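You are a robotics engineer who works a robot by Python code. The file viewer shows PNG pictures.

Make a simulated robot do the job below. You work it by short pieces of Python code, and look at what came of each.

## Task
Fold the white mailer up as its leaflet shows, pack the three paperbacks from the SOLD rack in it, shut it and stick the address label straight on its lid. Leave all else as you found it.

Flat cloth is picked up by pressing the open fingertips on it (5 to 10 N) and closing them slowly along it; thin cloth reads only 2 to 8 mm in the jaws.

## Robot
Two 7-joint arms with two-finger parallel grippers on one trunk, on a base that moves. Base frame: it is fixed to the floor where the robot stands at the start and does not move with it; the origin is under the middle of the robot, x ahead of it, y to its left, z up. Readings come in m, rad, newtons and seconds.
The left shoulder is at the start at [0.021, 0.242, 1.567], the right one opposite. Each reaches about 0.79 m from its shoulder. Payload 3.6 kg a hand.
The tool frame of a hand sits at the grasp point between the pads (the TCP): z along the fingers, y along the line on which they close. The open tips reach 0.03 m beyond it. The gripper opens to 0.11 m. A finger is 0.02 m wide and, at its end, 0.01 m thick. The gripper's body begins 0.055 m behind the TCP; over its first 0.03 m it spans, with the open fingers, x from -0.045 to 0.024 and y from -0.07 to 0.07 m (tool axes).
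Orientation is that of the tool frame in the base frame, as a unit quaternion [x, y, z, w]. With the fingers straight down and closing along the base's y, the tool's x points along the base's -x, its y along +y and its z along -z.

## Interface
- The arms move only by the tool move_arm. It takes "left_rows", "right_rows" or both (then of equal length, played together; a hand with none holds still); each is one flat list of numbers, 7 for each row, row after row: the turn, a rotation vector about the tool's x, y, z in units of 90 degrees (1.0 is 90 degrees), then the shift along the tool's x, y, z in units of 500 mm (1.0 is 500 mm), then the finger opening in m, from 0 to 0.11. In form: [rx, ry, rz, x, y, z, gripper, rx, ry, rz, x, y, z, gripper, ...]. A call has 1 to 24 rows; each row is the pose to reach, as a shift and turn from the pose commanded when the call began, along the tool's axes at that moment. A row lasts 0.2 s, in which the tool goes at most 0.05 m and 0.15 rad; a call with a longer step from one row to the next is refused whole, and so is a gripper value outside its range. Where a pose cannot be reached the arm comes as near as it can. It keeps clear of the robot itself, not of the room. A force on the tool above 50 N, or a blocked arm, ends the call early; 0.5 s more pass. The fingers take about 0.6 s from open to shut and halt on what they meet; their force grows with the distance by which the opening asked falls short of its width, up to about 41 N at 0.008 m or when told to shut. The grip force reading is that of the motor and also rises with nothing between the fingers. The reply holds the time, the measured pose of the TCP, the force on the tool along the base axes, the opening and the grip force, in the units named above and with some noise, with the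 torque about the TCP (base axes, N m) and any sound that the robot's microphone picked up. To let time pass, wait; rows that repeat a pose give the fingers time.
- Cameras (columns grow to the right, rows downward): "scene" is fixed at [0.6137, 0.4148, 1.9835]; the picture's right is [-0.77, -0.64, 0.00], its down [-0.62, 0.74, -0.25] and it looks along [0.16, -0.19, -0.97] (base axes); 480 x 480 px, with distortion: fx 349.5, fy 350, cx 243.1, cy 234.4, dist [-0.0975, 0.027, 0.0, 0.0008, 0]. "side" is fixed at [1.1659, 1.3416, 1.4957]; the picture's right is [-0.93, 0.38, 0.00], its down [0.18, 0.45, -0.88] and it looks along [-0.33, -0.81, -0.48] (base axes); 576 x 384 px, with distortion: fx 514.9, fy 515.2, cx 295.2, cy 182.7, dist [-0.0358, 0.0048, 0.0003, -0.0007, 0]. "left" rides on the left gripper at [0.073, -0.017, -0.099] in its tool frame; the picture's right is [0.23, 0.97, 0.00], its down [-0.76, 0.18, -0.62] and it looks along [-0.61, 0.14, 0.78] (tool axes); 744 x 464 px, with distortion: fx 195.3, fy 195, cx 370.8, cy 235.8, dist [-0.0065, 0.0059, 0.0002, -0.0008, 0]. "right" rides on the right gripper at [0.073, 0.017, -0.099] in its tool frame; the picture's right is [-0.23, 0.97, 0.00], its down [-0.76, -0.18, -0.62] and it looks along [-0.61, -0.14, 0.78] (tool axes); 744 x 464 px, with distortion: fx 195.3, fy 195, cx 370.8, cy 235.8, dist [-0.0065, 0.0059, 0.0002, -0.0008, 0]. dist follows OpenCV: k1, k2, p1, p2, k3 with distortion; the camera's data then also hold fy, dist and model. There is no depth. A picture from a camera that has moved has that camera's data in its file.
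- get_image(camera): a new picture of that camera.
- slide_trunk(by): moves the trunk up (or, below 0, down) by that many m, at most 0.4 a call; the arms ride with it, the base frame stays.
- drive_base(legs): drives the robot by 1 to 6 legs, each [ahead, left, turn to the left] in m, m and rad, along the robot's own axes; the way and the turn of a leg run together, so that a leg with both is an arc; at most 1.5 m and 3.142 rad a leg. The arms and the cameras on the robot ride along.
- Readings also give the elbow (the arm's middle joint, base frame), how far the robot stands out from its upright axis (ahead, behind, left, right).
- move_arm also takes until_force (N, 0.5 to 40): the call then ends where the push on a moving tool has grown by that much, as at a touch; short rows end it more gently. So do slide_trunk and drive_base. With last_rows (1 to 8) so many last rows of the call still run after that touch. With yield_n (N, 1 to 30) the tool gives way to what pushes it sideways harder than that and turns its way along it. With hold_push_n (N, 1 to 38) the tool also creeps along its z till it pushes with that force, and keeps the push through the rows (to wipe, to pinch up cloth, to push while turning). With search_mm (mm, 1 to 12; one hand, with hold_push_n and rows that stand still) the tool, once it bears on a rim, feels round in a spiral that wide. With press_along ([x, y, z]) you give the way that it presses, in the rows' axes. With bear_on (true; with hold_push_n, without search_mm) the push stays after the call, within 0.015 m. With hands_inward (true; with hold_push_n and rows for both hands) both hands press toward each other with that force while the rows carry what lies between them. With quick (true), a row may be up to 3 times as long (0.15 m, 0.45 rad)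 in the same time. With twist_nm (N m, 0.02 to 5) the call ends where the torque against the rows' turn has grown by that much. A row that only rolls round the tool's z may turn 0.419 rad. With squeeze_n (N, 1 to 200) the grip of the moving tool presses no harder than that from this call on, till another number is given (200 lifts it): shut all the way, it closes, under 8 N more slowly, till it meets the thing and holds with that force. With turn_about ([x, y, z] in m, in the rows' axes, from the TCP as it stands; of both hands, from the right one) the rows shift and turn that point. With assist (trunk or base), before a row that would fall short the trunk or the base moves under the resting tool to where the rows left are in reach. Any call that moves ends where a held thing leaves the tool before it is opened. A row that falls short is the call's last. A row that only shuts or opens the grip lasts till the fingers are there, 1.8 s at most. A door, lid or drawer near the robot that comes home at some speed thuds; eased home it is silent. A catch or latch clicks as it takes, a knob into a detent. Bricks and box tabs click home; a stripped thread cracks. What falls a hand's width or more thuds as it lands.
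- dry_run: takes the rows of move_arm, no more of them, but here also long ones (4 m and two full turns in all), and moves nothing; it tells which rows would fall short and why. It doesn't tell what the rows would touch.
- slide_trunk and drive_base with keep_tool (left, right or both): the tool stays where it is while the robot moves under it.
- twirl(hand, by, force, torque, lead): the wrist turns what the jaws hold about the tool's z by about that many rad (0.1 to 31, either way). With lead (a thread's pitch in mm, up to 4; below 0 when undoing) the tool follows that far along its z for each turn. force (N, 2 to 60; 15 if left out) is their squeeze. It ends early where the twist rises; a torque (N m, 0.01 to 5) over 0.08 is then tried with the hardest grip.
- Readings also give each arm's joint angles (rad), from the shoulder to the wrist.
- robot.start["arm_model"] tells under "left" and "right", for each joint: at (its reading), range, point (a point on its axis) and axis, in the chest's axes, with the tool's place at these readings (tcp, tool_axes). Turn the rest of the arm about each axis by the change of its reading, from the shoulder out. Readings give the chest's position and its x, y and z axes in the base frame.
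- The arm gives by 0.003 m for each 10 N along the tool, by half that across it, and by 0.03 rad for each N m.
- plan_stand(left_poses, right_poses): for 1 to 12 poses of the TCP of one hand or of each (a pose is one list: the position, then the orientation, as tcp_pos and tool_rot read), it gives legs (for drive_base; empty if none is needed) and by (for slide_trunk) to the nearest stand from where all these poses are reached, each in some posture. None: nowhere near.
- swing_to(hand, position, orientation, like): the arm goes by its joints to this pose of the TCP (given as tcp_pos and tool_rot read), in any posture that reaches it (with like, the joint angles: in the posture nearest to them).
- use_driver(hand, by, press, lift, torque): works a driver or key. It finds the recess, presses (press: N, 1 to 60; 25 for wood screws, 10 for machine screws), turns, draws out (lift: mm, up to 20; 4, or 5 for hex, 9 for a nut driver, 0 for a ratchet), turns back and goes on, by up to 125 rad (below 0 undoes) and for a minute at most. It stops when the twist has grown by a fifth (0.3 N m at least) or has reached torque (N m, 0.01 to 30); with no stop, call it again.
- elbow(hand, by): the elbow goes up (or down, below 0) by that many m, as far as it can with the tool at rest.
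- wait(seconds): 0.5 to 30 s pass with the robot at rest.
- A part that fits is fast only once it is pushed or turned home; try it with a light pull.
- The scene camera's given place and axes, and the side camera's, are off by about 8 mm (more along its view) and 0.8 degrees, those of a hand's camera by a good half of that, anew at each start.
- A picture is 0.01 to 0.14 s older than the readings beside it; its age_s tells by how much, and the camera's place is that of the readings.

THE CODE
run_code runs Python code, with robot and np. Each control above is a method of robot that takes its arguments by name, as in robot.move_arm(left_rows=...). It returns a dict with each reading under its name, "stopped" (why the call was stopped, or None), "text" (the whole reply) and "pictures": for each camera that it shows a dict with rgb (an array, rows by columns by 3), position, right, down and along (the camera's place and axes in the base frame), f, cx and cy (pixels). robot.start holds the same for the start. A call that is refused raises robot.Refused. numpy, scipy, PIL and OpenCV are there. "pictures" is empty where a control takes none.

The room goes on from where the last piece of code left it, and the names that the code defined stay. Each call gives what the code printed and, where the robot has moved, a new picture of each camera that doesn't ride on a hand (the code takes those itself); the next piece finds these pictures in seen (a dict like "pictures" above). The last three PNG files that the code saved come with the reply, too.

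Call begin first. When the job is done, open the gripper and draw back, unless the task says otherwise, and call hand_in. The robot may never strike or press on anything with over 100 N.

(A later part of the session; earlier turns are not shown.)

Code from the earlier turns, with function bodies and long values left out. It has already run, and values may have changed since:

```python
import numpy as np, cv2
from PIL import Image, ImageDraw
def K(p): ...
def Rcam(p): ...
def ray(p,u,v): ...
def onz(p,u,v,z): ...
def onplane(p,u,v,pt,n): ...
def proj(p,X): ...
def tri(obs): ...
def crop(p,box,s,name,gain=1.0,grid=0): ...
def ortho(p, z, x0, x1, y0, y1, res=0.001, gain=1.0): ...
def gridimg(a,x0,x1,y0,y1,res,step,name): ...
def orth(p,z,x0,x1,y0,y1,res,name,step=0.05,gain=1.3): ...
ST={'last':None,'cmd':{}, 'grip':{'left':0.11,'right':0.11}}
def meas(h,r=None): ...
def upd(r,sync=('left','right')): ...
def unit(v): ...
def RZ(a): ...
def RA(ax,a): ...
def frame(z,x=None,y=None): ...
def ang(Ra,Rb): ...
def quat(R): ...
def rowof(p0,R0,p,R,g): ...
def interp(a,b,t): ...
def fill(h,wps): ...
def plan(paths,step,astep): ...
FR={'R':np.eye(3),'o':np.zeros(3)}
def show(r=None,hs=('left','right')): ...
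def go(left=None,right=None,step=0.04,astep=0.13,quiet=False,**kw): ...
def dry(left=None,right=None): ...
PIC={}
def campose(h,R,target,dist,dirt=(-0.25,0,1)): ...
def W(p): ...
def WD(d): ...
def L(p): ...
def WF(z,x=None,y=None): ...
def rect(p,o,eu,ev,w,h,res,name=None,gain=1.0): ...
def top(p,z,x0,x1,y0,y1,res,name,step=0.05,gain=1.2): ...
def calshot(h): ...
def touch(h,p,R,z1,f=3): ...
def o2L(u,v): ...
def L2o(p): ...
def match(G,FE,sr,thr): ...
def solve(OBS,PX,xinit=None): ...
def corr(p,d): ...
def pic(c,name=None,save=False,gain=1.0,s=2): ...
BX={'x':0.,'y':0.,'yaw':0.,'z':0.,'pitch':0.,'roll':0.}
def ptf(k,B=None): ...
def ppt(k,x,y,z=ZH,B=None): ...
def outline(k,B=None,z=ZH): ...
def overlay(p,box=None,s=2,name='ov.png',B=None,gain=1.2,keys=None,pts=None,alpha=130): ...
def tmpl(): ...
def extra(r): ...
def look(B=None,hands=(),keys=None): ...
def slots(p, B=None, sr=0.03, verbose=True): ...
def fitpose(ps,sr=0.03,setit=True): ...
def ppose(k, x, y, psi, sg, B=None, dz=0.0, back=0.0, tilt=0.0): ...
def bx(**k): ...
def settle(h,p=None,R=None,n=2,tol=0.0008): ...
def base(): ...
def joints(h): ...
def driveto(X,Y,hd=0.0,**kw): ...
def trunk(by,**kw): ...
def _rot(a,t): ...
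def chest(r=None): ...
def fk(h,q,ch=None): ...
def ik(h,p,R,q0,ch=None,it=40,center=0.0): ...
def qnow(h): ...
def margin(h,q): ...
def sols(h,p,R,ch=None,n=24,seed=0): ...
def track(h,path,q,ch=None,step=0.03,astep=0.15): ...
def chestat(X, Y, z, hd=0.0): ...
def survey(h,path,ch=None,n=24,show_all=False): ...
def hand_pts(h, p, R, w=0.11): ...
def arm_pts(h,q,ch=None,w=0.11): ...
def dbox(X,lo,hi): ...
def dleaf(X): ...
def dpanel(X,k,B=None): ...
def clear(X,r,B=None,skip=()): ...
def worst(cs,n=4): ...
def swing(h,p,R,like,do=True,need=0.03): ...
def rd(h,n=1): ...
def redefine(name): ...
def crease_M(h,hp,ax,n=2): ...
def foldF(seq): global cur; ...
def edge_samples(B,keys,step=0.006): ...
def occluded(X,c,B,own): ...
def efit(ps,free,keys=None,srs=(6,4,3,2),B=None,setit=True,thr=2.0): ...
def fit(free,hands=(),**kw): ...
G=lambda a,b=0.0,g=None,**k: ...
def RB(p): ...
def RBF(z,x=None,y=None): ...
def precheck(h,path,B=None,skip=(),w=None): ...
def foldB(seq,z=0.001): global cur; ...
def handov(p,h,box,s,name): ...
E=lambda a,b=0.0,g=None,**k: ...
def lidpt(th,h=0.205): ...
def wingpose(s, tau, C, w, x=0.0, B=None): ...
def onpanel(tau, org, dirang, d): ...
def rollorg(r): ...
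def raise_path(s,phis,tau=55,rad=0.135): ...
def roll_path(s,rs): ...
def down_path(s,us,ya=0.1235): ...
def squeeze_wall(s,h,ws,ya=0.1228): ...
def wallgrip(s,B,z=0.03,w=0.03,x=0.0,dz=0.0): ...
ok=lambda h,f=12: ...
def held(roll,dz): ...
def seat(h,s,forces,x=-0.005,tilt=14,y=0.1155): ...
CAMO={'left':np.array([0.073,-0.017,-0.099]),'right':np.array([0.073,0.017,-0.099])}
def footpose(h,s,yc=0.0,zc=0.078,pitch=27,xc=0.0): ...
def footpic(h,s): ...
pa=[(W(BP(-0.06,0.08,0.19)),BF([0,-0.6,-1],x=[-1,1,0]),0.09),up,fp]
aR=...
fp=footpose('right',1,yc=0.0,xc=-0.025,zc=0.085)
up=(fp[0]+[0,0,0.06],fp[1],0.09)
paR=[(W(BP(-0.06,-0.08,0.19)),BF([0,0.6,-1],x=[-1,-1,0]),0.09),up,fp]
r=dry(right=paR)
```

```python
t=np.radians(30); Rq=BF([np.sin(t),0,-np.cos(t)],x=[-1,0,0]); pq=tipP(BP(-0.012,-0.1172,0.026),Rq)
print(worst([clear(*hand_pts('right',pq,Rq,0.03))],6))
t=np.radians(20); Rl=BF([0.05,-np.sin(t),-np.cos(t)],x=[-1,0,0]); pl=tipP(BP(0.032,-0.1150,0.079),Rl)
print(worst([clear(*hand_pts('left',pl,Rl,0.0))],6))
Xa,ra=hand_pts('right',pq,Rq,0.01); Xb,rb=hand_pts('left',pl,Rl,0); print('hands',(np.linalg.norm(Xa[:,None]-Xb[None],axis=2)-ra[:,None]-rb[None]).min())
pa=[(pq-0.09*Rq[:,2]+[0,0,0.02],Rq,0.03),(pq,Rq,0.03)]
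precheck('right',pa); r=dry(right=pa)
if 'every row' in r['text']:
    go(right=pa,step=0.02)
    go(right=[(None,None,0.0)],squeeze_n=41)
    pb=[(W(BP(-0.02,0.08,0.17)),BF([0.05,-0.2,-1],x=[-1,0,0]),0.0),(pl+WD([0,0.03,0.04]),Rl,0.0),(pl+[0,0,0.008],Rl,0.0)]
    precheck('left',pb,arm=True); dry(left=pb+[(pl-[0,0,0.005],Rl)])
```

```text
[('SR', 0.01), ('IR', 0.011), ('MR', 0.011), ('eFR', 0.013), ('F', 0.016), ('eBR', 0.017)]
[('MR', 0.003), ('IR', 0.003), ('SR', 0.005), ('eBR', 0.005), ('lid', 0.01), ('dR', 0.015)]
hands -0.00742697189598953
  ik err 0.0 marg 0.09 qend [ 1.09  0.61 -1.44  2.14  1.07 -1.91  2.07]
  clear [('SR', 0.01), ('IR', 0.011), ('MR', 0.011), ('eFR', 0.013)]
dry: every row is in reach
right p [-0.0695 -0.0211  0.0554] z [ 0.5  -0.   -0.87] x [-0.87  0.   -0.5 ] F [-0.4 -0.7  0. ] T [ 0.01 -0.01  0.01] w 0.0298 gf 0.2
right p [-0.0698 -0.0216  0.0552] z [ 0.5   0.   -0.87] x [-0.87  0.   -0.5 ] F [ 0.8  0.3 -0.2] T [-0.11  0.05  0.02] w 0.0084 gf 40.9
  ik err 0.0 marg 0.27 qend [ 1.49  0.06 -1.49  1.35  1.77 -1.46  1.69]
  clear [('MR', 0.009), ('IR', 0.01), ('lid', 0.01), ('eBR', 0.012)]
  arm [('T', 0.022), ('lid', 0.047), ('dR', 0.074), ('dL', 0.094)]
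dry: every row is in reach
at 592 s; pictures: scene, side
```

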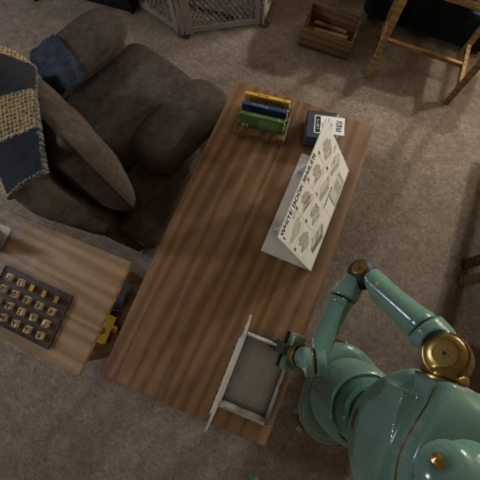

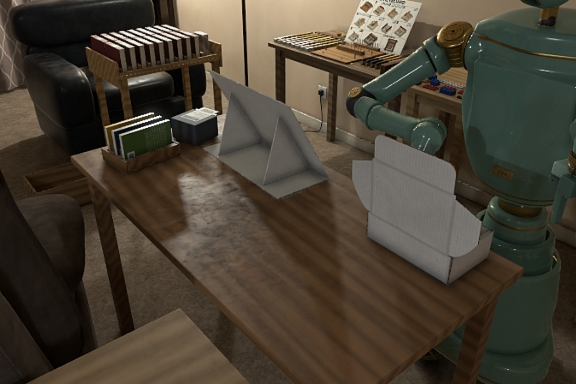

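View /workdir/runs/start0/helper.py

```text
     1	
     2	import numpy as np, cv2
     3	from PIL import Image, ImageDraw
     4	from scipy.spatial.transform import Rotation as Rot, Slerp
     5	np.set_printoptions(precision=4, suppress=True, linewidth=160)
     6	def K(p): return np.array([[p['f'],0,p['cx']],[0,p.get('fy',p['f']),p['cy']],[0,0,1.]])
     7	def Rcam(p):
     8	    M=np.array([p['right'],p['down'],p['along']],float).T
     9	    u,s,vt=np.linalg.svd(M); return u@vt
    10	def ray(p,u,v):
    11	    x=cv2.undistortPointsIter(np.array([[[u,v]]],float),K(p),np.array(p['dist'],float),None,None,(3,50,1e-9))[0,0]
    12	    d=Rcam(p)@np.array([x[0],x[1],1.]); return np.array(p['position'],float), d/np.linalg.norm(d)
    13	def onz(p,u,v,z):
    14	    o,d=ray(p,u,v); return o+d*(z-o[2])/d[2]
    15	def onplane(p,u,v,pt,n):
    16	    o,d=ray(p,u,v); n=np.array(n,float); return o+d*((np.array(pt)-o)@n)/(d@n)
    17	def proj(p,X):
    18	    X=np.atleast_2d(np.array(X,float)); c=(X-np.array(p['position']))@Rcam(p)
    19	    uv,_=cv2.projectPoints(c,np.zeros(3),np.zeros(3),K(p),np.array(p['dist'],float))
    20	    return uv[:,0,:]
    21	def tri(obs):
    22	    A=np.zeros((3,3)); b=np.zeros(3); rs=[]
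    23	    for p,u,v in obs:
    24	        o,d=ray(p,u,v); M=np.eye(3)-np.outer(d,d); A+=M; b+=M@o; rs.append((o,M))
    25	    X=np.linalg.solve(A,b); return X,[round(float(np.linalg.norm(M@(X-o))),4) for o,M in rs]
    26	def crop(p,box,s,name,gain=1.0,grid=0):
    27	    im=Image.fromarray(np.clip(p['rgb']*float(gain),0,255).astype(np.uint8)).crop(box)
    28	    im=im.resize((int(im.width*s),int(im.height*s)),Image.BICUBIC)
    29	    if grid:
    30	        d=ImageDraw.Draw(im)
    31	        for u in range((box[0]//grid+1)*grid,box[2],grid):
    32	            x=(u-box[0]+.5)*s; d.line([x,0,x,8],fill='yellow'); d.text((x+2,8),str(u),fill='yellow')
    33	        for v in range((box[1]//grid+1)*grid,box[3],grid):
    34	            y=(v-box[1]+.5)*s; d.line([0,y,8,y],fill='yellow'); d.text((10,y-5),str(v),fill='yellow')
    35	    im.save(name); return im
    36	def ortho(p,z,x0,x1,y0,y1,res=0.001,gain=1.0):
    37	    # picture: up = +x, left = +y
    38	    xs=np.arange(x1,x0,-res); ys=np.arange(y1,y0,-res)
    39	    Y,X=np.meshgrid(ys,xs); P=np.stack([X.ravel(),Y.ravel(),np.full(X.size,z)],1)
    40	    uv=proj(p,P).reshape(X.shape+(2,)).astype(np.float32)
    41	    return np.clip(cv2.remap(p['rgb'],uv[...,0],uv[...,1],cv2.INTER_CUBIC)*float(gain),0,255).astype(np.uint8)
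    42	
    43	def gridimg(a,x0,x1,y0,y1,res,step,name):
    44	    im=Image.fromarray(a); d=ImageDraw.Draw(im,'RGBA')
    45	    for x in np.arange(np.ceil(x0/step)*step,x1,step):
    46	        v=(x1-x)/res; d.line([0,v,im.width,v],fill=(0,255,255,60)); d.text((2,v),'%.2f'%x,fill='yellow')
    47	    for y in np.arange(np.ceil(y0/step)*step,y1,step):
    48	        u=(y1-y)/res; d.line([u,0,u,im.height],fill=(0,255,255,60)); d.text((u+2,2),'%.2f'%y,fill='yellow')
    49	    im.save(name)
    50	def orth(p,z,x0,x1,y0,y1,res,name,step=0.05,gain=1.3):
    51	    gridimg(ortho(p,z,x0,x1,y0,y1,res,gain),x0,x1,y0,y1,res,step,name)
    52	
    53	ST={'last':None,'cmd':{}, 'grip':{'left':0.11,'right':0.11}}
    54	def meas(h,r=None):
    55	    r=r or ST['last']; return np.array(r[h+'_tcp_pos'],float), Rot.from_quat(r[h+'_tool_rot']).as_matrix()
    56	def upd(r,sync=('left','right')):
    57	    ST['last']=r
    58	    for h in sync: ST['cmd'][h]=meas(h)
    59	    return r
    60	def unit(v): v=np.array(v,float); return v/np.linalg.norm(v)
    61	def RZ(a): return Rot.from_euler('z',a,degrees=True).as_matrix()
    62	def RA(ax,a): return Rot.from_rotvec(unit(ax)*np.radians(a)).as_matrix()
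    63	def frame(z,x=None,y=None):
    64	    z=unit(z)
    65	    if x is not None:
    66	        x=np.array(x,float); x=unit(x-z*(x@z)); y=np.cross(z,x)
    67	    else:
    68	        y=np.array(y,float); y=unit(y-z*(y@z)); x=np.cross(y,z)
    69	    return np.array([x,y,z]).T
    70	def ang(Ra,Rb): return np.linalg.norm(Rot.from_matrix(Ra.T@Rb).as_rotvec())
    71	def quat(R): return [float(v) for v in Rot.from_matrix(R).as_quat()]
    72	def rowof(p0,R0,p,R,g):
    73	    return [float(v) for v in list(Rot.from_matrix(R0.T@R).as_rotvec()/(np.pi/2))+list(R0.T@(p-p0)/0.5)+[min(0.11,max(0.,g))]]
    74	def interp(a,b,t):
    75	    return (a[0]+(b[0]-a[0])*t, a[1]@Rot.from_rotvec(Rot.from_matrix(a[1].T@b[1]).as_rotvec()*t).as_matrix(), b[2])
    76	def fill(h,wps):
    77	    cur=(ST['cmd'][h][0],ST['cmd'][h][1],ST['grip'][h]); out=[cur]
    78	    for w in wps:
    79	        w=tuple(w)+(None,)*(3-len(w))
    80	        cur=(cur[0] if w[0] is None else np.array(w[0],float), cur[1] if w[1] is None else np.array(w[1],float), cur[2] if w[2] is None else w[2]); out.append(cur)
    81	    return out
    82	def plan(paths,step,astep):
    83	    P={h:fill(h,w) for h,w in paths.items()}; n=len(next(iter(P.values()))); rows={h:[] for h in P}
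    84	    assert all(len(v)==n for v in P.values())
    85	    for i in range(1,n):
    86	        k=1
    87	        for h in P:
    88	            a,b=P[h][i-1],P[h][i]; k=max(k,int(np.ceil(np.linalg.norm(b[0]-a[0])/step-1e-6)),int(np.ceil(ang(a[1],b[1])/astep-1e-6)))
    89	        for h in P:
    90	            for j in range(1,k+1): rows[h].append(interp(P[h][i-1],P[h][i],j/k))
    91	    return rows
    92	FR={'R':np.eye(3),'o':np.zeros(3)}
    93	def show(r=None,hs=('left','right')):
    94	    r=r or ST['last']
    95	    for h in hs:
    96	        p,R=meas(h,r); Q=FR['R'].T
    97	        print(h,'p',Q@(p-FR['o']),'z',(Q@R[:,2]).round(2),'x',(Q@R[:,0]).round(2),'F',(Q@np.array(r[h+'_force'])).round(1),'T',(Q@np.array(r[h+'_ft_torque'])).round(2),'w',r[h+'_grip_width'],'gf',r[h+'_gripper_force'])
    98	STD=('time_s','trunk travel','robot x','stands out','chest ','left_','right_')
    99	def extra(r):
   100	    t=[l for l in r['text'].split('\n') if l.strip() and not l.startswith(STD)]
   101	    if t: print('  >>',' | '.join(t))
   102	def go(left=None,right=None,step=0.04,astep=0.13,quiet=False,**kw):
   103	    paths={h:w for h,w in (('left',left),('right',right)) if w is not None}
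   104	    rows=plan(paths,step,astep); n=len(next(iter(rows.values()))); i=0
   105	    while i<n:
   106	        m=min(24,n-i); args={}
   107	        for h in rows:
   108	            p0,R0=ST['cmd'][h]
   109	            while m>1 and max(ang(R0,q[1]) for q in rows[h][i:i+m])>2.6: m-=1
   110	        for h in rows:
   111	            p0,R0=ST['cmd'][h]; args[h+'_rows']=sum([rowof(p0,R0,*q) for q in rows[h][i:i+m]],[])
   112	        r=robot.move_arm(**args,**kw); ST['last']=r; extra(r); bad=False
   113	        for h in rows:
   114	            q=rows[h][i+m-1]; ST['grip'][h]=q[2]; p,R=meas(h)
   115	            F=np.linalg.norm(r[h+'_force']); e=np.linalg.norm(p-q[0]); ea=ang(R,q[1])
   116	            if r['stopped'] or any(k in kw for k in ('hold_push_n','yield_n')) or e>0.006+0.0004*F or ea>0.03+0.04*np.linalg.norm(r[h+'_ft_torque']):
   117	                ST['cmd'][h]=(p,R)
   118	                if r['stopped'] or not any(k in kw for k in ('hold_push_n','yield_n')):
   119	                    bad=True
   120	                    if not r['stopped']: print('  off',h,round(e,4),round(ea,3))
   121	            elif F<1.5: ST['cmd'][h]=(q[0]+0.3*(p-q[0]), interp(q,(p,R,0),0.3)[1])
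   122	            else: ST['cmd'][h]=(q[0],q[1])
   123	        i+=m
   124	        if bad: break
   125	    if not quiet: show(hs=list(rows))
   126	    ST['ok']=not bad
   127	    return r
   128	def dry(left=None,right=None):
   129	    args={}
   130	    for h,w in (('left',left),('right',right)):
   131	        if w is not None:
   132	            p0,R0=ST['cmd'][h]; args[h+'_rows']=sum([rowof(p0,R0,*q) for q in fill(h,w)[1:]],[])
   133	    r=robot.dry_run(**args); print('dry:',r['text']); return r
   134	PIC={}
   135	def pic(c,name=None,save=True,gain=1.0,s=2):
   136	    p=robot.get_image(camera=c)['pictures'][c]; PIC[name or c]=p
   137	    if save: crop(p,(0,0,p['rgb'].shape[1],p['rgb'].shape[0]),s,(name or c)+'.png',gain,50)
   138	    return p
   139	
   140	def W(p): return FR['o']+FR['R']@np.array(p,float)
	< truncated lines 141-342 >
   343	def dpanel(X,k,B=None):
   344	    R,t=ptf(k,B); Y=(X-t)@R; o=np.array(PAN[k][3]); return dbox(Y,[*o.min(0),0],[*o.max(0),0.003])
   345	def clear(X,r,B=None,skip=()):
   346	    c={'table':(dbox(X,[-0.1515,-0.955,-0.04],[0.45,0.292,0])-r).min(),'leaf':(dleaf(X)-r).min()}
   347	    for k in PAN:
   348	        if k not in skip: c[k]=(dpanel(X,k,B)-r).min()
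   349	    return c
   350	def worst(cs,n=4):
   351	    m={k:min(c[k] for c in cs if k in c) for k in set().union(*cs)}; return [(k,round(float(v),3)) for k,v in sorted(m.items(),key=lambda kv:kv[1])[:n]]
   352	def swing(h,p,R,like,do=True,need=0.03):
   353	    q1,e,_=ik(h,p,R,like); q0=qnow(h)
   354	    cs=[clear(*arm_pts(h,q0+(q1-q0)*t,w=ST['grip'][h])) for t in np.linspace(0,1,25)]; wv=worst(cs); print('swing err',round(e,4),q1.round(2),wv)
   355	    if do and e<0.003 and wv[0][1]>=need:
   356	        r=upd(robot.swing_to(hand=h,position=[float(v) for v in p],orientation=quat(R),like=[float(v) for v in q1]),sync=(h,)); extra(r); show(hs=[h]); joints(h); return True
   357	    return False
   358	
   359	def ptf(k,B=None):
   360	    B=B or BX; par,hp,ax,_=PAN[k]
   361	    if par is None: return RZ(B['yaw'])@RA([0,1,0],B['pitch'])@RA([1,0,0],B['roll']),np.array([B['x'],B['y'],B['z']])
   362	    R,t=ptf(par,B); h=np.array([hp[0],hp[1],0.003]); Rk=RA(ax,B[k]); return R@Rk,t+R@(h-Rk@h)
   363	
   364	from scipy.ndimage import map_coordinates, gaussian_filter
   365	def edge_samples(B,keys,step=0.006):
   366	    S=[]
   367	    for k in keys:
   368	        o=np.array(PAN[k][3])
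   369	        for i in range(len(o)):
   370	            a,b=o[i],o[(i+1)%len(o)]; l=np.linalg.norm(b-a)
   371	            if l<0.012: continue
   372	            # skip crease edges
   373	            mid=(a+b)/2; n=np.array([-(b-a)[1],(b-a)[0]])/l
   374	            if cv2.pointPolygonTest((o*1000).astype(np.float32),tuple(float(v) for v in (mid+n*0.002)*1000),False)>0: n=-n
   375	            for t in np.arange(0.004,l-0.003,step):
   376	                q=a+(b-a)*t/l; out=q+n*0.0012
   377	                if any(cv2.pointPolygonTest((np.array(PAN[j][3])*1000).astype(np.float32),(float(out[0]*1000),float(out[1]*1000)),False)>=0 for j in PAN if j!=k): continue
   378	                S.append((k,q,(b-a)/l))
   379	    return S
   380	def occluded(X,c,B,own):
   381	    occ=np.zeros(len(X),bool); own=np.array(own)
   382	    for k in PAN:
   383	        R,t=ptf(k,B); Y=(X-t)@R-[0,0,ZH]; C=(c-t)@R-[0,0,ZH]; s=Y[:,2]/(Y[:,2]-C[2]+1e-12); H=Y+(C-Y)*s[:,None]
   384	        poly=(np.array(PAN[k][3])*1000).astype(np.float32); dist=np.linalg.norm(H-Y,axis=1)
   385	        for i in np.where((s>0)&(s<1)&(own!=k)&(dist>0.004))[0]:
   386	            if cv2.pointPolygonTest(poly,(float(H[i,0]*1000),float(H[i,1]*1000)),True)>-1.5: occ[i]=True
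   387	    return occ
   388	def efit(ps,free,keys=None,srs=(6,4,3,2),B=None,setit=True,thr=2.0):
   389	    B=dict(B or BX); S=edge_samples(B,keys or list(PAN)); ks=np.array([s[0] for s in S]); Q=np.array([[*s[1],ZH] for s in S]); D=np.array([[*s[2],0] for s in S])
   390	    def P3(B,off=0):
   391	        X=np.zeros((len(S),3))
   392	        for k in set(ks): R,t=ptf(k,B); X[ks==k]=(Q[ks==k]+off*D[ks==k])@R.T+t
   393	        return X
   394	    W3=lambda X:X@FR['R'].T+FR['o']
   395	    GS=[gaussian_filter(p['rgb'].astype(float).mean(2),0.6) for p in ps]
   396	    GM=[cv2.dilate(((p['rgb'][...,1].astype(int)-p['rgb'][...,0])>7).astype(np.uint8),np.ones((5,5),np.uint8)) for p in ps]
   397	    x=np.array([B[k] for k in free],float); sc=np.array([0.01 if k in 'xyz' else 5. for k in free])
   398	    for sr in srs:
   399	        B.update(zip(free,x)); X=P3(B); X2=P3(B,0.001); M=[]
   400	        for p,g,gm in zip(ps,GS,GM):
   401	            c=(W3(X)-p['position'])@Rcam(p); uv=proj(p,W3(X)); t=proj(p,W3(X2))-uv; t/=np.linalg.norm(t,axis=1)[:,None]+1e-9; n=np.c_[-t[:,1],t[:,0]]
   402	            ok=(c[:,2]>0.02)&(np.hypot(c[:,0],c[:,1])<2.2*c[:,2])&(uv[:,0]>8)&(uv[:,1]>8)&(uv[:,0]<g.shape[1]-8)&(uv[:,1]<g.shape[0]-8)&~occluded(X,L(p['position']),B,ks)
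   403	            r=sr*(2 if g.shape[1]==744 else 1); ds=np.arange(-r,r+.01,0.25); pts=uv[:,None,:]+ds[None,:,None]*n[:,None,:]
   404	            pr=sum(map_coordinates(g,[pts[...,1]+j*t[:,1:2],pts[...,0]+j*t[:,0:1]],order=1,mode='nearest') for j in (-1,0,1))/3
   405	            gr=np.abs(np.gradient(pr,0.25,axis=1)); j=gr.argmax(1); mx=gr.max(1); e=uv+n*ds[j][:,None]
   406	            ok&=(mx>thr)&(j>0)&(j<len(ds)-1)&(map_coordinates(gm,[e[:,1],e[:,0]],order=0,mode='nearest')==0)
   407	            M.append((ok,e,n,np.minimum(1,mx/8)*(0.5 if g.shape[1]==744 else 1)))
   408	        x0=x.copy()
   409	        def f(x):
   410	            B.update(zip(free,x)); Xw=W3(P3(B))
   411	            return np.concatenate([((proj(p,Xw[ok])-e[ok])*n[ok]).sum(1)*w[ok] for p,(ok,e,n,w) in zip(ps,M) if ok.any()]+[(x-x0)/sc*0.3])
   412	        s=least_squares(f,x,loss='cauchy',f_scale=0.5,x_scale=sc); x=s.x
   413	    B.update(zip(free,x)); print('fit',{k:round(float(v),4 if k in 'xyz' else 1) for k,v in zip(free,x)},'med px %.2f n %d'%(np.median(np.abs(s.fun)),len(s.fun)))
   414	    if setit: BX.update(B)
   415	    return B
   416	def fit(free,hands=(),**kw): return efit([pic(c) for c in ('scene','side')+tuple(hands)],free.split(),**kw)
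   417	
   418	def RB(p):
   419	    # robot-relative point (ahead, left, height above table) -> base frame
   420	    x,y,t=ST['last']['robot x, y, heading']; return np.array([x,y,FR['o'][2]])+RZ(np.degrees(t))@np.array(p,float)
   421	def RBF(z,x=None,y=None): return RZ(np.degrees(ST['last']['robot x, y, heading'][2]))@frame(z,x,y)
   422	def precheck(h,path,B=None,skip=(),w=None):
   423	    o=track(h,[meas(h)]+[(x[0],x[1]) for x in path],qnow(h)); 
   424	    print('  ik err',round(max(x[1] for x in o),3),'marg',round(min(x[2] for x in o),2),'qend',o[-1][0].round(2))
   425	    rows=plan({h:path},0.02,0.1)[h]
   426	    print('  clear',worst([clear(*hand_pts(h,p,R,g if w is None else w),B,skip) for p,R,g in rows]))
   427	
   428	def hand_pts(h,p,R,w=0.11):
   429	    S=[]
   430	    for s in (1,-1):
   431	        for z,t in ((0.025,.005),(0.012,.005),(0.0,.007),(-0.015,.008),(-0.03,.009),(-0.045,.009)):
   432	            for x in (-0.005,0.005): S.append(([x,s*(w/2+t),z],t))
   433	    for z in (-0.067,-0.085,-0.10):
   434	        for x in (-0.011,0.011):
   435	            for y in (-0.056,-0.03,0,0.03,0.056): S.append(([x,y,z],0.012))
   436	        for y in (-0.014,0.014): S.append(([-0.033,y,z],0.012))
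   437	    S+= [([0,0,-0.135],0.040),([0,0,-0.17],0.047),([0.084,-0.019 if h=='left' else 0.019,-0.112],0.024)]
   438	    return np.array([L(p+R@np.array(c)) for c,_ in S]),np.array([r for _,r in S])
   439	def tipP(tip,R): return W(tip)-0.03*R[:,2]
   440	def BP(x,y,z,B=None): return ppt('base',x,y,z,B)
   441	def BF(z,x=None,y=None,B=None): return FR['R']@RZ((B or BX)['yaw'])@frame(z,x,y)
   442	def press(h,tip,R,f=8,g=0.0,above=0.05):
   443	    go(**{h:[(tipP(np.array(tip)+[0,0,above],R),R,g),(tipP(np.array(tip)+[0,0,0.009],R),R,g)]},quiet=True,step=0.03)
   444	    if not ST['ok']: return
   445	    go(**{h:[(tipP(np.array(tip)-[0,0,0.006],R),R)]},step=0.003,until_force=3,quiet=True)
   446	    p,R=ST['cmd'][h]
   447	    go(**{h:[(p,R)]*4},hold_push_n=f,bear_on=True,press_along=[float(v) for v in R.T@[0,0,-1.]])
   448	
   449	def ptf(k,B=None):
   450	    B=B or BX; par,hp,ax,_=PAN[k]
   451	    if par is None: return RZ(B['yaw'])@RA([0,1,0],B['pitch'])@RA([1,0,0],B['roll']),np.array([B['x'],B['y'],B['z']])
   452	    R,t=ptf(par,B); h=np.array([hp[0],hp[1],B['yz']]); Rk=_rot(np.array(ax,float),np.radians(B[k])); return R@Rk,t+R@(h-Rk@h)
   453	
   454	def wingpose(s,tau,C,w,x=0.0,B=None):
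   455	    # s=+1 left wing, -1 right. C=(y,z): pad-side corner of the inner (upper) fingertip, y measured outward
   456	    t=np.radians(tau); zt=np.array([0,-s*np.sin(t),-np.cos(t)]); out=np.array([0,s*np.cos(t),-np.sin(t)])
   457	    R=BF(zt,x=[-1,0,0],B=B); tip=np.array([x,s*C[0],C[1]])+out*w/2
   458	    return (tipP(BP(*tip,B=B),R),R,w)
   459	def onpanel(tau,org,dirang,d):
   460	    # pad corner that lets the inner fingertip touch the outer face of a panel starting at org, pointing dirang (deg from outward)
   461	    a=np.radians(dirang); e=np.array([np.cos(a),np.sin(a)]); n=np.array([np.sin(a),-np.cos(a)]); t=np.radians(tau); out=np.array([np.cos(t),-np.sin(t)])
   462	    c=np.array(org)+e*d+n*(0.0015+0.005*abs(out@n)); return c+out*0.005
   463	def rollorg(r): a=np.radians(90+r/2); return np.array([0.121,0.0755])+0.0065*np.array([np.cos(a),np.sin(a)])
   464	WW=0.055
   465	def raise_path(s,phis,tau=55,rad=0.135): return [wingpose(s,tau,onpanel(tau,(0.121,0.0015),f,rad),WW) for f in phis]
   466	def roll_path(s,rs):
   467	    return [wingpose(s,55-25*r/90,onpanel(55-25*r/90,rollorg(r),90+r,0.054-0.011*r/90),WW) for r in rs]
   468	def down_path(s,us,ya=0.1235):
   469	    out=[]
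   470	    for u in us:
   471	        tau=30*(1-u); t=np.radians(tau); zc=0.0815+(0.037-0.0815)*u
   472	        out.append(wingpose(s,tau,(ya-WW*np.cos(t),zc),WW))
   473	    return out
   474	
   475	def precheck(h,path,B=None,skip=(),w=None,arm=False):
   476	    f=fill(h,path); o=track(h,[meas(h)]+[(x[0],x[1]) for x in f[1:]],qnow(h))
   477	    print('  ik err',round(max(x[1] for x in o),3),'marg',round(min(x[2] for x in o),2),'qend',o[-1][0].round(2))
   478	    rows=plan({h:path},0.02,0.1)[h]
   479	    print('  clear',worst([clear(*hand_pts(h,p,R,g if w is None else w),B,skip) for p,R,g in rows]))
   480	    if arm: print('  arm',worst([clear(*[a[-14:] for a in arm_pts(h,x[0])],B,skip) for x in o]))
   481	
```

View /workdir/runs/start0/helper.py

```text
   140	def W(p): return FR['o']+FR['R']@np.array(p,float)
   141	def WD(d): return FR['R']@np.array(d,float)
   142	def L(p): return FR['R'].T@(np.array(p,float)-FR['o'])
   143	def WF(z,x=None,y=None): return FR['R']@frame(z,x,y)
   144	def rect(p,o,eu,ev,w,h,res,name=None,gain=1.0):
   145	    us=np.arange(0,w,res); vs=np.arange(0,h,res); U,V=np.meshgrid(us,vs)
   146	    X=np.array(o)+U.reshape(-1,1)*np.array(eu)+V.reshape(-1,1)*np.array(ev)
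   147	    uv=proj(p,X).reshape(U.shape+(2,)).astype(np.float32)
   148	    c=(X-np.array(p['position']))@Rcam(p); bad=((c[:,2]<0.01)|(np.hypot(c[:,0],c[:,1])>2.6*c[:,2])).reshape(U.shape); uv[bad]=-10
   149	    a=np.clip(cv2.remap(p['rgb'],uv[...,0],uv[...,1],cv2.INTER_CUBIC)*float(gain),0,255).astype(np.uint8)
   150	    if name: Image.fromarray(a).save(name)
   151	    return a
   152	def top(p,z,x0,x1,y0,y1,res,name,step=0.05,gain=1.2):
   153	    a=rect(p,W([x1,y1,z]),WD([0,-1,0]),WD([-1,0,0]),y1-y0,x1-x0,res,None,gain)
   154	    if name: gridimg(a,x0,x1,y0,y1,res,step,name)
   155	    return a
   156	
   157	def corr(p,d):
   158	    q=dict(p); Rc=Rcam(p); q['position']=np.array(p['position'])+Rc@d[:3]; Rn=Rc@Rot.from_rotvec(d[3:6]).as_matrix()
   159	    q['right'],q['down'],q['along']=Rn[:,0],Rn[:,1],Rn[:,2]; return q
   160	def pic(c,name=None,save=False,gain=1.0,s=2):
   161	    p=corr(robot.get_image(camera=c)['pictures'][c],DC[c]); PIC[name or c]=p
   162	    if save: crop(p,(0,0,p['rgb'].shape[1],p['rgb'].shape[0]),s,(name or c)+'.png',gain,50)
   163	    return p
   164	a_=0.0755; H_=0.0745
   165	# panel: parent, hinge point, hinge axis (positive = fold up), outline in flat coordinates
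   166	PAN={'base':(None,None,None,[(-a_,-.121),(-a_,.121),(a_,.121),(a_,-.121)]),
   167	 'F':('base',(-a_,0),(0,1,0),[(-a_,-.118),(-.1495,-.118),(-.1495,-.01),(-.1395,0),(-.1495,.01),(-.1495,.118),(-a_,.118)]),
   168	 'B':('base',(a_,0),(0,-1,0),[(a_,-.118),(.1505,-.118),(.1505,.118),(a_,.118)]),
   169	 'lid':('B',(.1505,0),(0,-1,0),[(.1505,-.110),(.2995,-.110),(.2995,.110),(.1505,.110)]),
   170	 'T':('lid',(.2995,0),(0,-1,0),[(.2995,-.106),(.35,-.106),(.363,-.100),(.3685,-.088),(.3685,.088),(.363,.100),(.35,.106),(.2995,.106)])}
   171	for nm,s in (('L',1),('R',-1)):
   172	    PAN['eF'+nm]=('F',(0,s*.118),(s,0,0),[(-.080,s*.118),(-.080,s*.191),(-.1315,s*.191),(-.1445,s*.166),(-.1475,s*.118)])
   173	    PAN['eB'+nm]=('B',(0,s*.118),(s,0,0),[(.080,s*.118),(.080,s*.191),(.1315,s*.191),(.1445,s*.166),(.1475,s*.118)])
   174	    PAN['S'+nm]=('base',(0,s*.121),(s,0,0),[(-.078,s*.121),(-.078,s*.195),(.078,s*.195),(.078,s*.121)])
   175	    PAN['M'+nm]=('S'+nm,(0,s*.195),(s,0,0),[(-.074,s*.195),(-.074,s*.2015),(.074,s*.2015),(.074,s*.195)])
   176	    PAN['I'+nm]=('M'+nm,(0,s*.2015),(s,0,0),[(-.074,s*.2015),(-.071,s*.273),(-.054,s*.273),(-.054,s*.276),(-.026,s*.276),(-.026,s*.273),(.026,s*.273),(.026,s*.276),(.054,s*.276),(.054,s*.273),(.071,s*.273),(.074,s*.2015)])
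   177	    PAN['d'+nm]=('lid',(0,s*.110),(s,0,0),[(.152,s*.110),(.157,s*.128),(.173,s*.146),(.195,s*.162),(.216,s*.174),(.271,s*.174),(.292,s*.110)])
   178	BX={'x':0.,'y':0.,'yaw':0.,'z':0.,'pitch':0.,'roll':0.}
   179	for k in PAN:
   180	    if k!='base': BX[k]=0.
   181	ZH=0.0015
   182	def ptf(k,B=None):
   183	    B=B or BX; par,hp,ax,_=PAN[k]
   184	    if par is None: return RZ(B['yaw'])@RA([0,1,0],B['pitch'])@RA([1,0,0],B['roll']),np.array([B['x'],B['y'],B['z']])
   185	    R,t=ptf(par,B); h=np.array([hp[0],hp[1],ZH]); Rk=RA(ax,B[k]); return R@Rk,t+R@(h-Rk@h)
   186	def ppt(k,x,y,z=ZH,B=None):
   187	    R,t=ptf(k,B); return R@np.array([x,y,z])+t
   188	def outline(k,B=None,z=ZH): return np.array([ppt(k,x,y,z,B) for x,y in PAN[k][3]])
   189	def overlay(p,box=None,s=2,name='ov.png',B=None,gain=1.2,keys=None,pts=None,alpha=130):
   190	    box=box or (0,0,p['rgb'].shape[1],p['rgb'].shape[0]); im=crop(p,box,s,'_tmp.jpg',gain,50 if s<4 else 20); d=ImageDraw.Draw(im,'RGBA'); Rc=Rcam(p)
   191	    def line(a,b,col):
   192	        X=np.array([W(a+(b-a)*t) for t in np.linspace(0,1,8)]); c=(X-p['position'])@Rc
   193	        ok=(c[:,2]>0.01)&(np.hypot(c[:,0],c[:,1])<2.4*c[:,2]); uv=(proj(p,X)-np.array(box[:2])+.5)*s
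   194	        for i in range(7):
   195	            if ok[i] and ok[i+1]: d.line([*uv[i],*uv[i+1]],fill=col,width=1)
   196	    for k in (PAN if keys is None else keys):
   197	        o=outline(k,B)
   198	        for i in range(len(o)): line(o[i],o[(i+1)%len(o)],(255,0,0,alpha))
   199	    if keys is None or 'base' in keys:
   200	        for sx in (1,-1):
   201	            for sy in (1,-1): line(ppt('base',sx*.025,sy*.1145,.003,B),ppt('base',sx*.056,sy*.1145,.003,B),(0,255,255,200))
   202	    for q in (pts or []):
   203	        u,v=(proj(p,W(q))[0]-np.array(box[:2])+.5)*s; d.ellipse([u-3,v-3,u+3,v+3],outline='cyan')
   204	    if name: im.save(name)
   205	    return im
   206	
   207	def extra(r):
   208	    t=[l for l in r['text'].split('\n') if l.strip() and not l.startswith(STD) and 'joints allow' not in l]
   209	    if t: print('  >>',' | '.join(t))
   210	def look(B=None,hands=(),keys=None):
   211	    s=pic('scene'); d=pic('side'); B=B or BX
   212	    c=proj(s,W([B['x']+0.06,B['y'],0.05]))[0].astype(int); a=overlay(s,(c[0]-110,c[1]-105,c[0]+110,c[1]+105),4,None,B,keys=keys)
   213	    c=proj(d,W([B['x']+0.06,B['y'],0.10]))[0].astype(int); b=overlay(d,(c[0]-150,c[1]-140,c[0]+150,c[1]+140),3,None,B,keys=keys)
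   214	    im=Image.new('RGB',(a.width+b.width,840)); im.paste(a,(0,0)); im.paste(b,(a.width,0)); im.save('fx.png')
   215	    for h in hands: overlay(pic(h),(0,0,744,360),2,h+'.png',B,keys=keys)
   216	
   217	from scipy.optimize import least_squares
   218	def slots(p,B=None,sr=0.03,verbose=True):
   219	    # find the dark slots near where the model has them; returns found (model xy, seen xy)
   220	    B=B or BX; out=[]; res=0.0005
   221	    for sx in (1,-1):
   222	        for sy in (1,-1):
   223	            c=ppt('base',sx*.0405,sy*.1145,.003,B); ex=RZ(B['yaw'])[:,0]; ey=RZ(B['yaw'])[:,1]; hx=sr+0.022; hy=sr+0.008
   224	            a=rect(p,W(c-ex*hx-ey*hy),WD(ey),WD(ex),2*hy,2*hx,res).astype(np.float32)[...,2]
   225	            T=np.ones((89,33),np.float32); T[13:76,12:21]=0; T=cv2.GaussianBlur(T,(0,0),1.5)
   226	            m=cv2.matchTemplate(a,T,cv2.TM_CCOEFF_NORMED); _,mx,_,(bx,by)=cv2.minMaxLoc(m)
   227	            if mx>0.78:
   228	                q=c+ex*((by+44)*res-hx)+ey*((bx+16)*res-hy); out.append(((sx*.0405,sy*.1145),q[:2],round(mx,2)))
   229	    return out
   230	def fitpose(ps,sr=0.03,setit=True):
   231	    o=sum([slots(p,sr=sr) for p in ps],[])
   232	    if len(o)<2: print('slots',o); return None
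   233	    f=lambda x:np.concatenate([x[:2]+RZ(x[2])[:2,:2]@np.array(m)-q for m,q,_ in o])*1000
   234	    s=least_squares(f,[BX['x'],BX['y'],BX['yaw']],loss='soft_l1',x_scale=[.01,.01,5]); print('pose',s.x,'n',len(o),'res mm',s.fun.round(1))
   235	    if setit: BX.update(x=s.x[0],y=s.x[1],yaw=s.x[2])
   236	    return s.x
   237	
   238	def ppose(k,x,y,psi,sg,B=None,dz=0.0,back=0.0,tilt=0.0):
   239	    # tool pose pinching panel k: fingertips at flat (x,y), pointing along flat direction psi; sg: tool y = sg * panel normal
   240	    R,t=ptf(k,B); d=np.array([np.cos(np.radians(psi)),np.sin(np.radians(psi)),0]); n=np.array([0,0,1.])
   241	    d2=d*np.cos(np.radians(tilt))-n*np.sin(np.radians(tilt))
   242	    Rl=frame(d2,y=sg*n); p=np.array([x,y,ZH+dz])-d2*(0.03+back)
   243	    return W(R@p+t), FR['R']@R@Rl
   244	def bx(**k): B=dict(BX); B.update(k); return B
   245	def settle(h,p=None,R=None,n=2,tol=0.0008):
   246	    p=ST['cmd'][h][0] if p is None else p; R=ST['cmd'][h][1] if R is None else R
   247	    for i in range(n):
   248	        upd(robot.wait(seconds=0.5),sync=(h,)); q,Rq=meas(h)
   249	        if np.linalg.norm(q-p)<tol and ang(R,Rq)<0.008: break
   250	        go(**{h:[(p,R),(p,R)]},quiet=True)
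   251	    show(hs=[h])
   252	def base():
   253	    r=ST['last']; x,y,t=r['robot x, y, heading']; print('base L',L([x,y,0])[:2],'hd',round(np.degrees(t)-18,1),'chest',L(r['chest position']),'elb',L(r['left_elbow']),L(r['right_elbow']))
   254	def joints(h): print(h,'q',ST['last'][h+'_joint angles'],'elb',L(ST['last'][h+'_elbow']))
   255	def driveto(X,Y,hd=0.0,**kw):
   256	    x,y,t=ST['last']['robot x, y, heading']; d=RZ(-np.degrees(t))@(W([X,Y,0])-np.array([x,y,0]))
   257	    dt=np.radians(hd+18)-t; legs=[[float(d[0]),float(d[1]),0.0]]
   258	    if abs(dt)>0.02: legs.append([0.,0.,float(dt)])
   259	    r=upd(robot.drive_base(legs=legs,**kw)); extra(r); base(); return r
   260	def trunk(by,**kw):
   261	    r=upd(robot.slide_trunk(by=float(by),**kw)); extra(r); base(); return r
   262	
   263	AM={h:{k:np.array(v,float) for k,v in robot.start['arm_model'][h].items()} for h in ('left','right')}
   264	def _rot(a,t):
   265	    x,y,z=a; Kx=np.array([[0,-z,y],[z,0,-x],[-y,x,0]]); return np.eye(3)+np.sin(t)*Kx+(1-np.cos(t))*Kx@Kx
   266	for h in AM:
   267	    AM[h]['axis']/=np.linalg.norm(AM[h]['axis'],axis=1)[:,None]
   268	    u_,s_,v_=np.linalg.svd(AM[h]['tool_axes'].T); AM[h]['R']=u_@v_
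   269	def chest(r=None):
   270	    r=r or ST['last']; u,s,v=np.linalg.svd(np.array(r['chest axes']).T); return np.array(r['chest position']),u@v
   271	def fk(h,q,ch=None):
   272	    m=AM[h]; c,Rc=ch or chest(); R=Rc.copy(); t=c.copy(); P=[];A=[]
   273	    for i in range(7):
   274	        P.append(R@m['point'][i]+t); A.append(R@m['axis'][i])
   275	        Ri=_rot(m['axis'][i],q[i]-m['at'][i]); t=t+R@(m['point'][i]-Ri@m['point'][i]); R=R@Ri
   276	    return R@m['tcp']+t,R@m['R'],np.array(P),np.array(A)
   277	def ik(h,p,R,q0,ch=None,it=40,center=0.0):
   278	    m=AM[h]; lo,hi=m['range'][:,0]+0.03,m['range'][:,1]-0.03; q=np.clip(np.array(q0,float),lo,hi); ch=ch or chest()
   279	    for k in range(it):
   280	        pp,RR,P,A=fk(h,q,ch); e=np.r_[p-pp,0.25*Rot.from_matrix(R@RR.T).as_rotvec()]
   281	        if np.linalg.norm(e)<3e-4 and (k>5 or not center): break
   282	        J=np.vstack([np.cross(A,pp-P).T,0.25*A.T]); w=np.ones(7)
   283	        g=np.zeros(7)
   284	        if center and k<6:
   285	            g=center*(np.exp(-(q-lo)/0.25)-np.exp(-(hi-q)/0.25))
   286	        for _ in range(3):
   287	            Jw=J*w; Ji=Jw.T@np.linalg.inv(Jw@Jw.T+1e-4*np.eye(6)); dq=w*(Ji@e+(np.eye(7)-Ji@Jw)@g)
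   288	            hit=((q<=lo)&(dq<0))|((q>=hi)&(dq>0))
   289	            if not hit.any(): break
   290	            w[hit]=0
   291	        n=np.abs(dq).max(); q=np.clip(q+dq*min(1,0.35/max(n,1e-9)),lo,hi)
   292	    pp,RR,P,A=fk(h,q,ch); return q,np.linalg.norm(p-pp)+0.25*ang(R,RR),P
   293	def qnow(h): return np.array(ST['last'][h+'_joint angles'])
   294	def margin(h,q): m=AM[h]['range']; return float(min((q-m[:,0]).min(),(m[:,1]-q).min()))
   295	def sols(h,p,R,ch=None,n=24,seed=0):
   296	    rg=np.random.default_rng(seed); m=AM[h]['range']; out=[]
   297	    for i in range(n):
   298	        q,e,P=ik(h,p,R,qnow(h) if i==0 else rg.uniform(m[:,0],m[:,1]),ch,60,0.3)
   299	        if e<0.002 and all(np.abs(q-o[0]).max()>0.45 for o in out): out.append((q,P))
   300	    return out
   301	def track(h,path,q,ch=None,step=0.03,astep=0.15):
   302	    out=[]; prev=path[0]
   303	    for w in path:
   304	        k=max(1,int(np.ceil(np.linalg.norm(w[0]-prev[0])/step)),int(np.ceil(ang(w[1],prev[1])/astep))); em=0; mm=9; jm=0
   305	        for j in range(1,k+1):
   306	            a=interp((prev[0],prev[1],0),(w[0],w[1],0),j/k); q2,e,P=ik(h,a[0],a[1],q,ch,25,0.05); em=max(em,e); mm=min(mm,margin(h,q2)); jm=max(jm,np.abs(q2-q).max()); q=q2
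   307	        out.append((q,em,mm,jm,P)); prev=w
   308	    return out
   309	def chestat(X,Y,z,hd=0.0):
   310	    # chest pose for a base at table-frame X,Y and chest height z above the table
   311	    zs=[0.05,0.24,0.425,0.606,0.807]; bow=np.interp(z,zs,[0.42,0.29,0.150,0.035,0.002]); fw=np.interp(z,zs,[0.14,0.10,0.050,0.013,0.002])
   312	    Rh=FR['R']@RZ(hd); return W([X,Y,z])+Rh@[fw,0,0],Rh@RA([0,1,0],np.degrees(bow))
   313	def survey(h,path,ch=None,n=24,show_all=False):
   314	    res=[]
   315	    for q,P in sols(h,path[0][0],path[0][1],ch,n):
   316	        o=track(h,path,q,ch); e=max(x[1] for x in o); res.append((e,min(x[2] for x in o),max(x[3] for x in o),q,o))
   317	    res.sort(key=lambda r:(round(r[0],3),-r[1]))
   318	    for e,m,j,q,o in res:
   319	        if e<0.004 or show_all: print('  err %.3f marg %.2f jump %.2f'%(e,m,j),'q0',q.round(2),'q1',o[-1][0].round(2),'elb',L(o[0][4][3]).round(2),L(o[-1][4][3]).round(2))
   320	    return res
   321	
   322	def hand_pts(h,p,R,w=0.11):
   323	    # sample spheres (point, radius) of the gripper in the table frame
   324	    S=[]
   325	    for s in (1,-1):
   326	        for z,t in ((0.025,.005),(0.012,.005),(0.0,.008),(-0.02,.009),(-0.04,.010)):
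   327	            for x in (-0.005,0.005): S.append(([x,s*(w/2+t),z],t))
   328	    for x in (-0.033,-0.01,0.012):
   329	        for y in (-0.058,-0.03,0,0.03,0.058):
   330	            for z in (-0.067,-0.085,-0.105): S.append(([x,y,z],0.012))
   331	    S+= [([0,0,-0.135],0.042),([0,0,-0.17],0.045),([0.080,-0.018 if h=='left' else 0.018,-0.107],0.024)]
   332	    return np.array([L(p+R@np.array(c)) for c,_ in S]),np.array([r for _,r in S])
   333	def arm_pts(h,q,ch=None,w=0.11):
   334	    p,R,P,_=fk(h,q,ch); X,r=hand_pts(h,p,R,w); Y=[];rr=[]
   335	    for a,b,t in ((P[1],P[3],.055),(P[3],P[5],.047)):
   336	        for u in np.linspace(0,1,7): Y.append(L(a+(b-a)*u)); rr.append(t)
   337	    return np.vstack([X,Y]),np.r_[r,rr]
   338	def dbox(X,lo,hi):
   339	    d=np.maximum(np.array(lo)-X,X-np.array(hi)); return np.linalg.norm(np.maximum(d,0),axis=1)+np.minimum(d.max(1),0)
   340	def dleaf(X):
   341	    n=np.array([-0.88,0,0.475]); d1=(X-np.array([-0.105,0,0]))@n
   342	    return np.maximum(dbox(X,[-0.115,-0.735,0],[0.10,-0.30,0.265]),d1)
   343	def dpanel(X,k,B=None):
[481 lines total]
```

```python
import inspect
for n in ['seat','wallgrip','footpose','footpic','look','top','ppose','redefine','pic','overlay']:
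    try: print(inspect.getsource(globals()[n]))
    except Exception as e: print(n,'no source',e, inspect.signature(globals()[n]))
print(BX); show(); print(ST['last']['text'])
p=pic('scene'); p=pic('side'); p=pic('right')
```

```text
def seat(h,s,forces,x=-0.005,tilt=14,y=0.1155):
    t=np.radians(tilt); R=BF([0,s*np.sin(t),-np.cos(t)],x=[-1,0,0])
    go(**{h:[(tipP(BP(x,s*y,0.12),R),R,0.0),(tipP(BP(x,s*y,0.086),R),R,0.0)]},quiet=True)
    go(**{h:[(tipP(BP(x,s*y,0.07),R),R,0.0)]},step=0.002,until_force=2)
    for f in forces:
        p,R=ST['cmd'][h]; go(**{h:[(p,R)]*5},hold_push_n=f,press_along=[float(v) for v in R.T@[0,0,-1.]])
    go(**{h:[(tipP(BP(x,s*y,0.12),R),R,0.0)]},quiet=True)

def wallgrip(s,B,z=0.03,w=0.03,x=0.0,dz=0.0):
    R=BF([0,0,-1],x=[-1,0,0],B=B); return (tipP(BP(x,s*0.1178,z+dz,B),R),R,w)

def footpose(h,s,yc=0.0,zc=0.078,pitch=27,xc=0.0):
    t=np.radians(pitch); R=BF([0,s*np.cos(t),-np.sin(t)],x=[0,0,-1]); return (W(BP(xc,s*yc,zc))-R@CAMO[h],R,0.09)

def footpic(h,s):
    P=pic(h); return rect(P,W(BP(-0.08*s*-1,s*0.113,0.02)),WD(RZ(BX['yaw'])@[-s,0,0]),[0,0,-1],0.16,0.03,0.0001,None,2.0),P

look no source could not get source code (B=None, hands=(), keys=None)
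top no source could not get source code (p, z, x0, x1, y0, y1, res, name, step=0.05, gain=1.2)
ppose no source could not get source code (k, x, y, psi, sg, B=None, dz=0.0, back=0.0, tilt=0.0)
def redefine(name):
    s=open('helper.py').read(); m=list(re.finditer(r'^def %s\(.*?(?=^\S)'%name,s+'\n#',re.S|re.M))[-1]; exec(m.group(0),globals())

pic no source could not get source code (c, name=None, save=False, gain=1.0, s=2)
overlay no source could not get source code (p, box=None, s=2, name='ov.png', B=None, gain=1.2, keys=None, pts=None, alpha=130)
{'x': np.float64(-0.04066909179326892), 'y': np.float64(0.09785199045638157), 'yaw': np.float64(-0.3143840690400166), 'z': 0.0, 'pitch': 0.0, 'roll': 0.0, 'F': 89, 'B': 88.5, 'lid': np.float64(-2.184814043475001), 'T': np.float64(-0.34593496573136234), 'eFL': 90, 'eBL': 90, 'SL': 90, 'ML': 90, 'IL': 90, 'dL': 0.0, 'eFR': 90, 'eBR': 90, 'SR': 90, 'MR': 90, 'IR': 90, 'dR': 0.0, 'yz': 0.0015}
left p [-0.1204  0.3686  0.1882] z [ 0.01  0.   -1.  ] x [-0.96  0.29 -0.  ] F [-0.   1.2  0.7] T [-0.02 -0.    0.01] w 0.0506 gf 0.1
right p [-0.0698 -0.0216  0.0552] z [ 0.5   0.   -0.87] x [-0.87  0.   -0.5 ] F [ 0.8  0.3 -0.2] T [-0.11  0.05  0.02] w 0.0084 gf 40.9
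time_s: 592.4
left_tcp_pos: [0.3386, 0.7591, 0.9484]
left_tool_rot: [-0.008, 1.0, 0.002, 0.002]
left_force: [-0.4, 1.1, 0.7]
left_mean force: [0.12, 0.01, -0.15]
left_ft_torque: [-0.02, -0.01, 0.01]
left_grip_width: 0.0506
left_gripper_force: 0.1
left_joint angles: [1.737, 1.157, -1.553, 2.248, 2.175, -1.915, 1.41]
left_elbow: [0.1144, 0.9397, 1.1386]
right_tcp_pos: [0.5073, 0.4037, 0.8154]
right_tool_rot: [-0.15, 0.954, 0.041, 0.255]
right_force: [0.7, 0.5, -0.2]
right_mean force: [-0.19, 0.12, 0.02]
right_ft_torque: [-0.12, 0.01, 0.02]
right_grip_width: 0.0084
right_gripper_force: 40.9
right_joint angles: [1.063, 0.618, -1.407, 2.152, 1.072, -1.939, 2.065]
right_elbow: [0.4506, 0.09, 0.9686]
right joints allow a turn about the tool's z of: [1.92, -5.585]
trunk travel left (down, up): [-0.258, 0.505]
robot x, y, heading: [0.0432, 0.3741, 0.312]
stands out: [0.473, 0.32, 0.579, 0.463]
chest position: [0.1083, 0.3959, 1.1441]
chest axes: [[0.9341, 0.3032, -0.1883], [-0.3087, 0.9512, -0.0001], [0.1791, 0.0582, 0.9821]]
at 592 s; pictures: none, as the robot has not moved
```

```python
crop(PIC['scene'],(0,0,480,480),2,'scene.png',1.1,50); crop(PIC['side'],(0,0,576,384),2.5,'side.png',1.1,50); crop(PIC['right'],(0,0,744,464),2,'right.png',1.2,50)
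print(L(pq),FR['R'].T@Rq); print(L(pl),FR['R'].T@Rl); print([(L(a[0]),a[2:]) for a in pb])
```

```text
[-0.0683 -0.0192  0.052 ] [[-0.866   0.0055  0.5   ]
 [ 0.0048  1.     -0.0027]
 [-0.5     0.     -0.866 ]]
[-0.0107 -0.0071  0.1072] [[-0.9988  0.0052  0.0481]
 [-0.0116  0.9397 -0.3419]
 [-0.0469 -0.342  -0.9385]]
[(array([-0.0602,  0.178 ,  0.17  ]), (0.0,)), (array([-0.0107,  0.0229,  0.1472]), (0.0,)), (array([-0.0107, -0.0071,  0.1152]), (0.0,))]
at 592 s; pictures: scene.png, side.png, right.png
```

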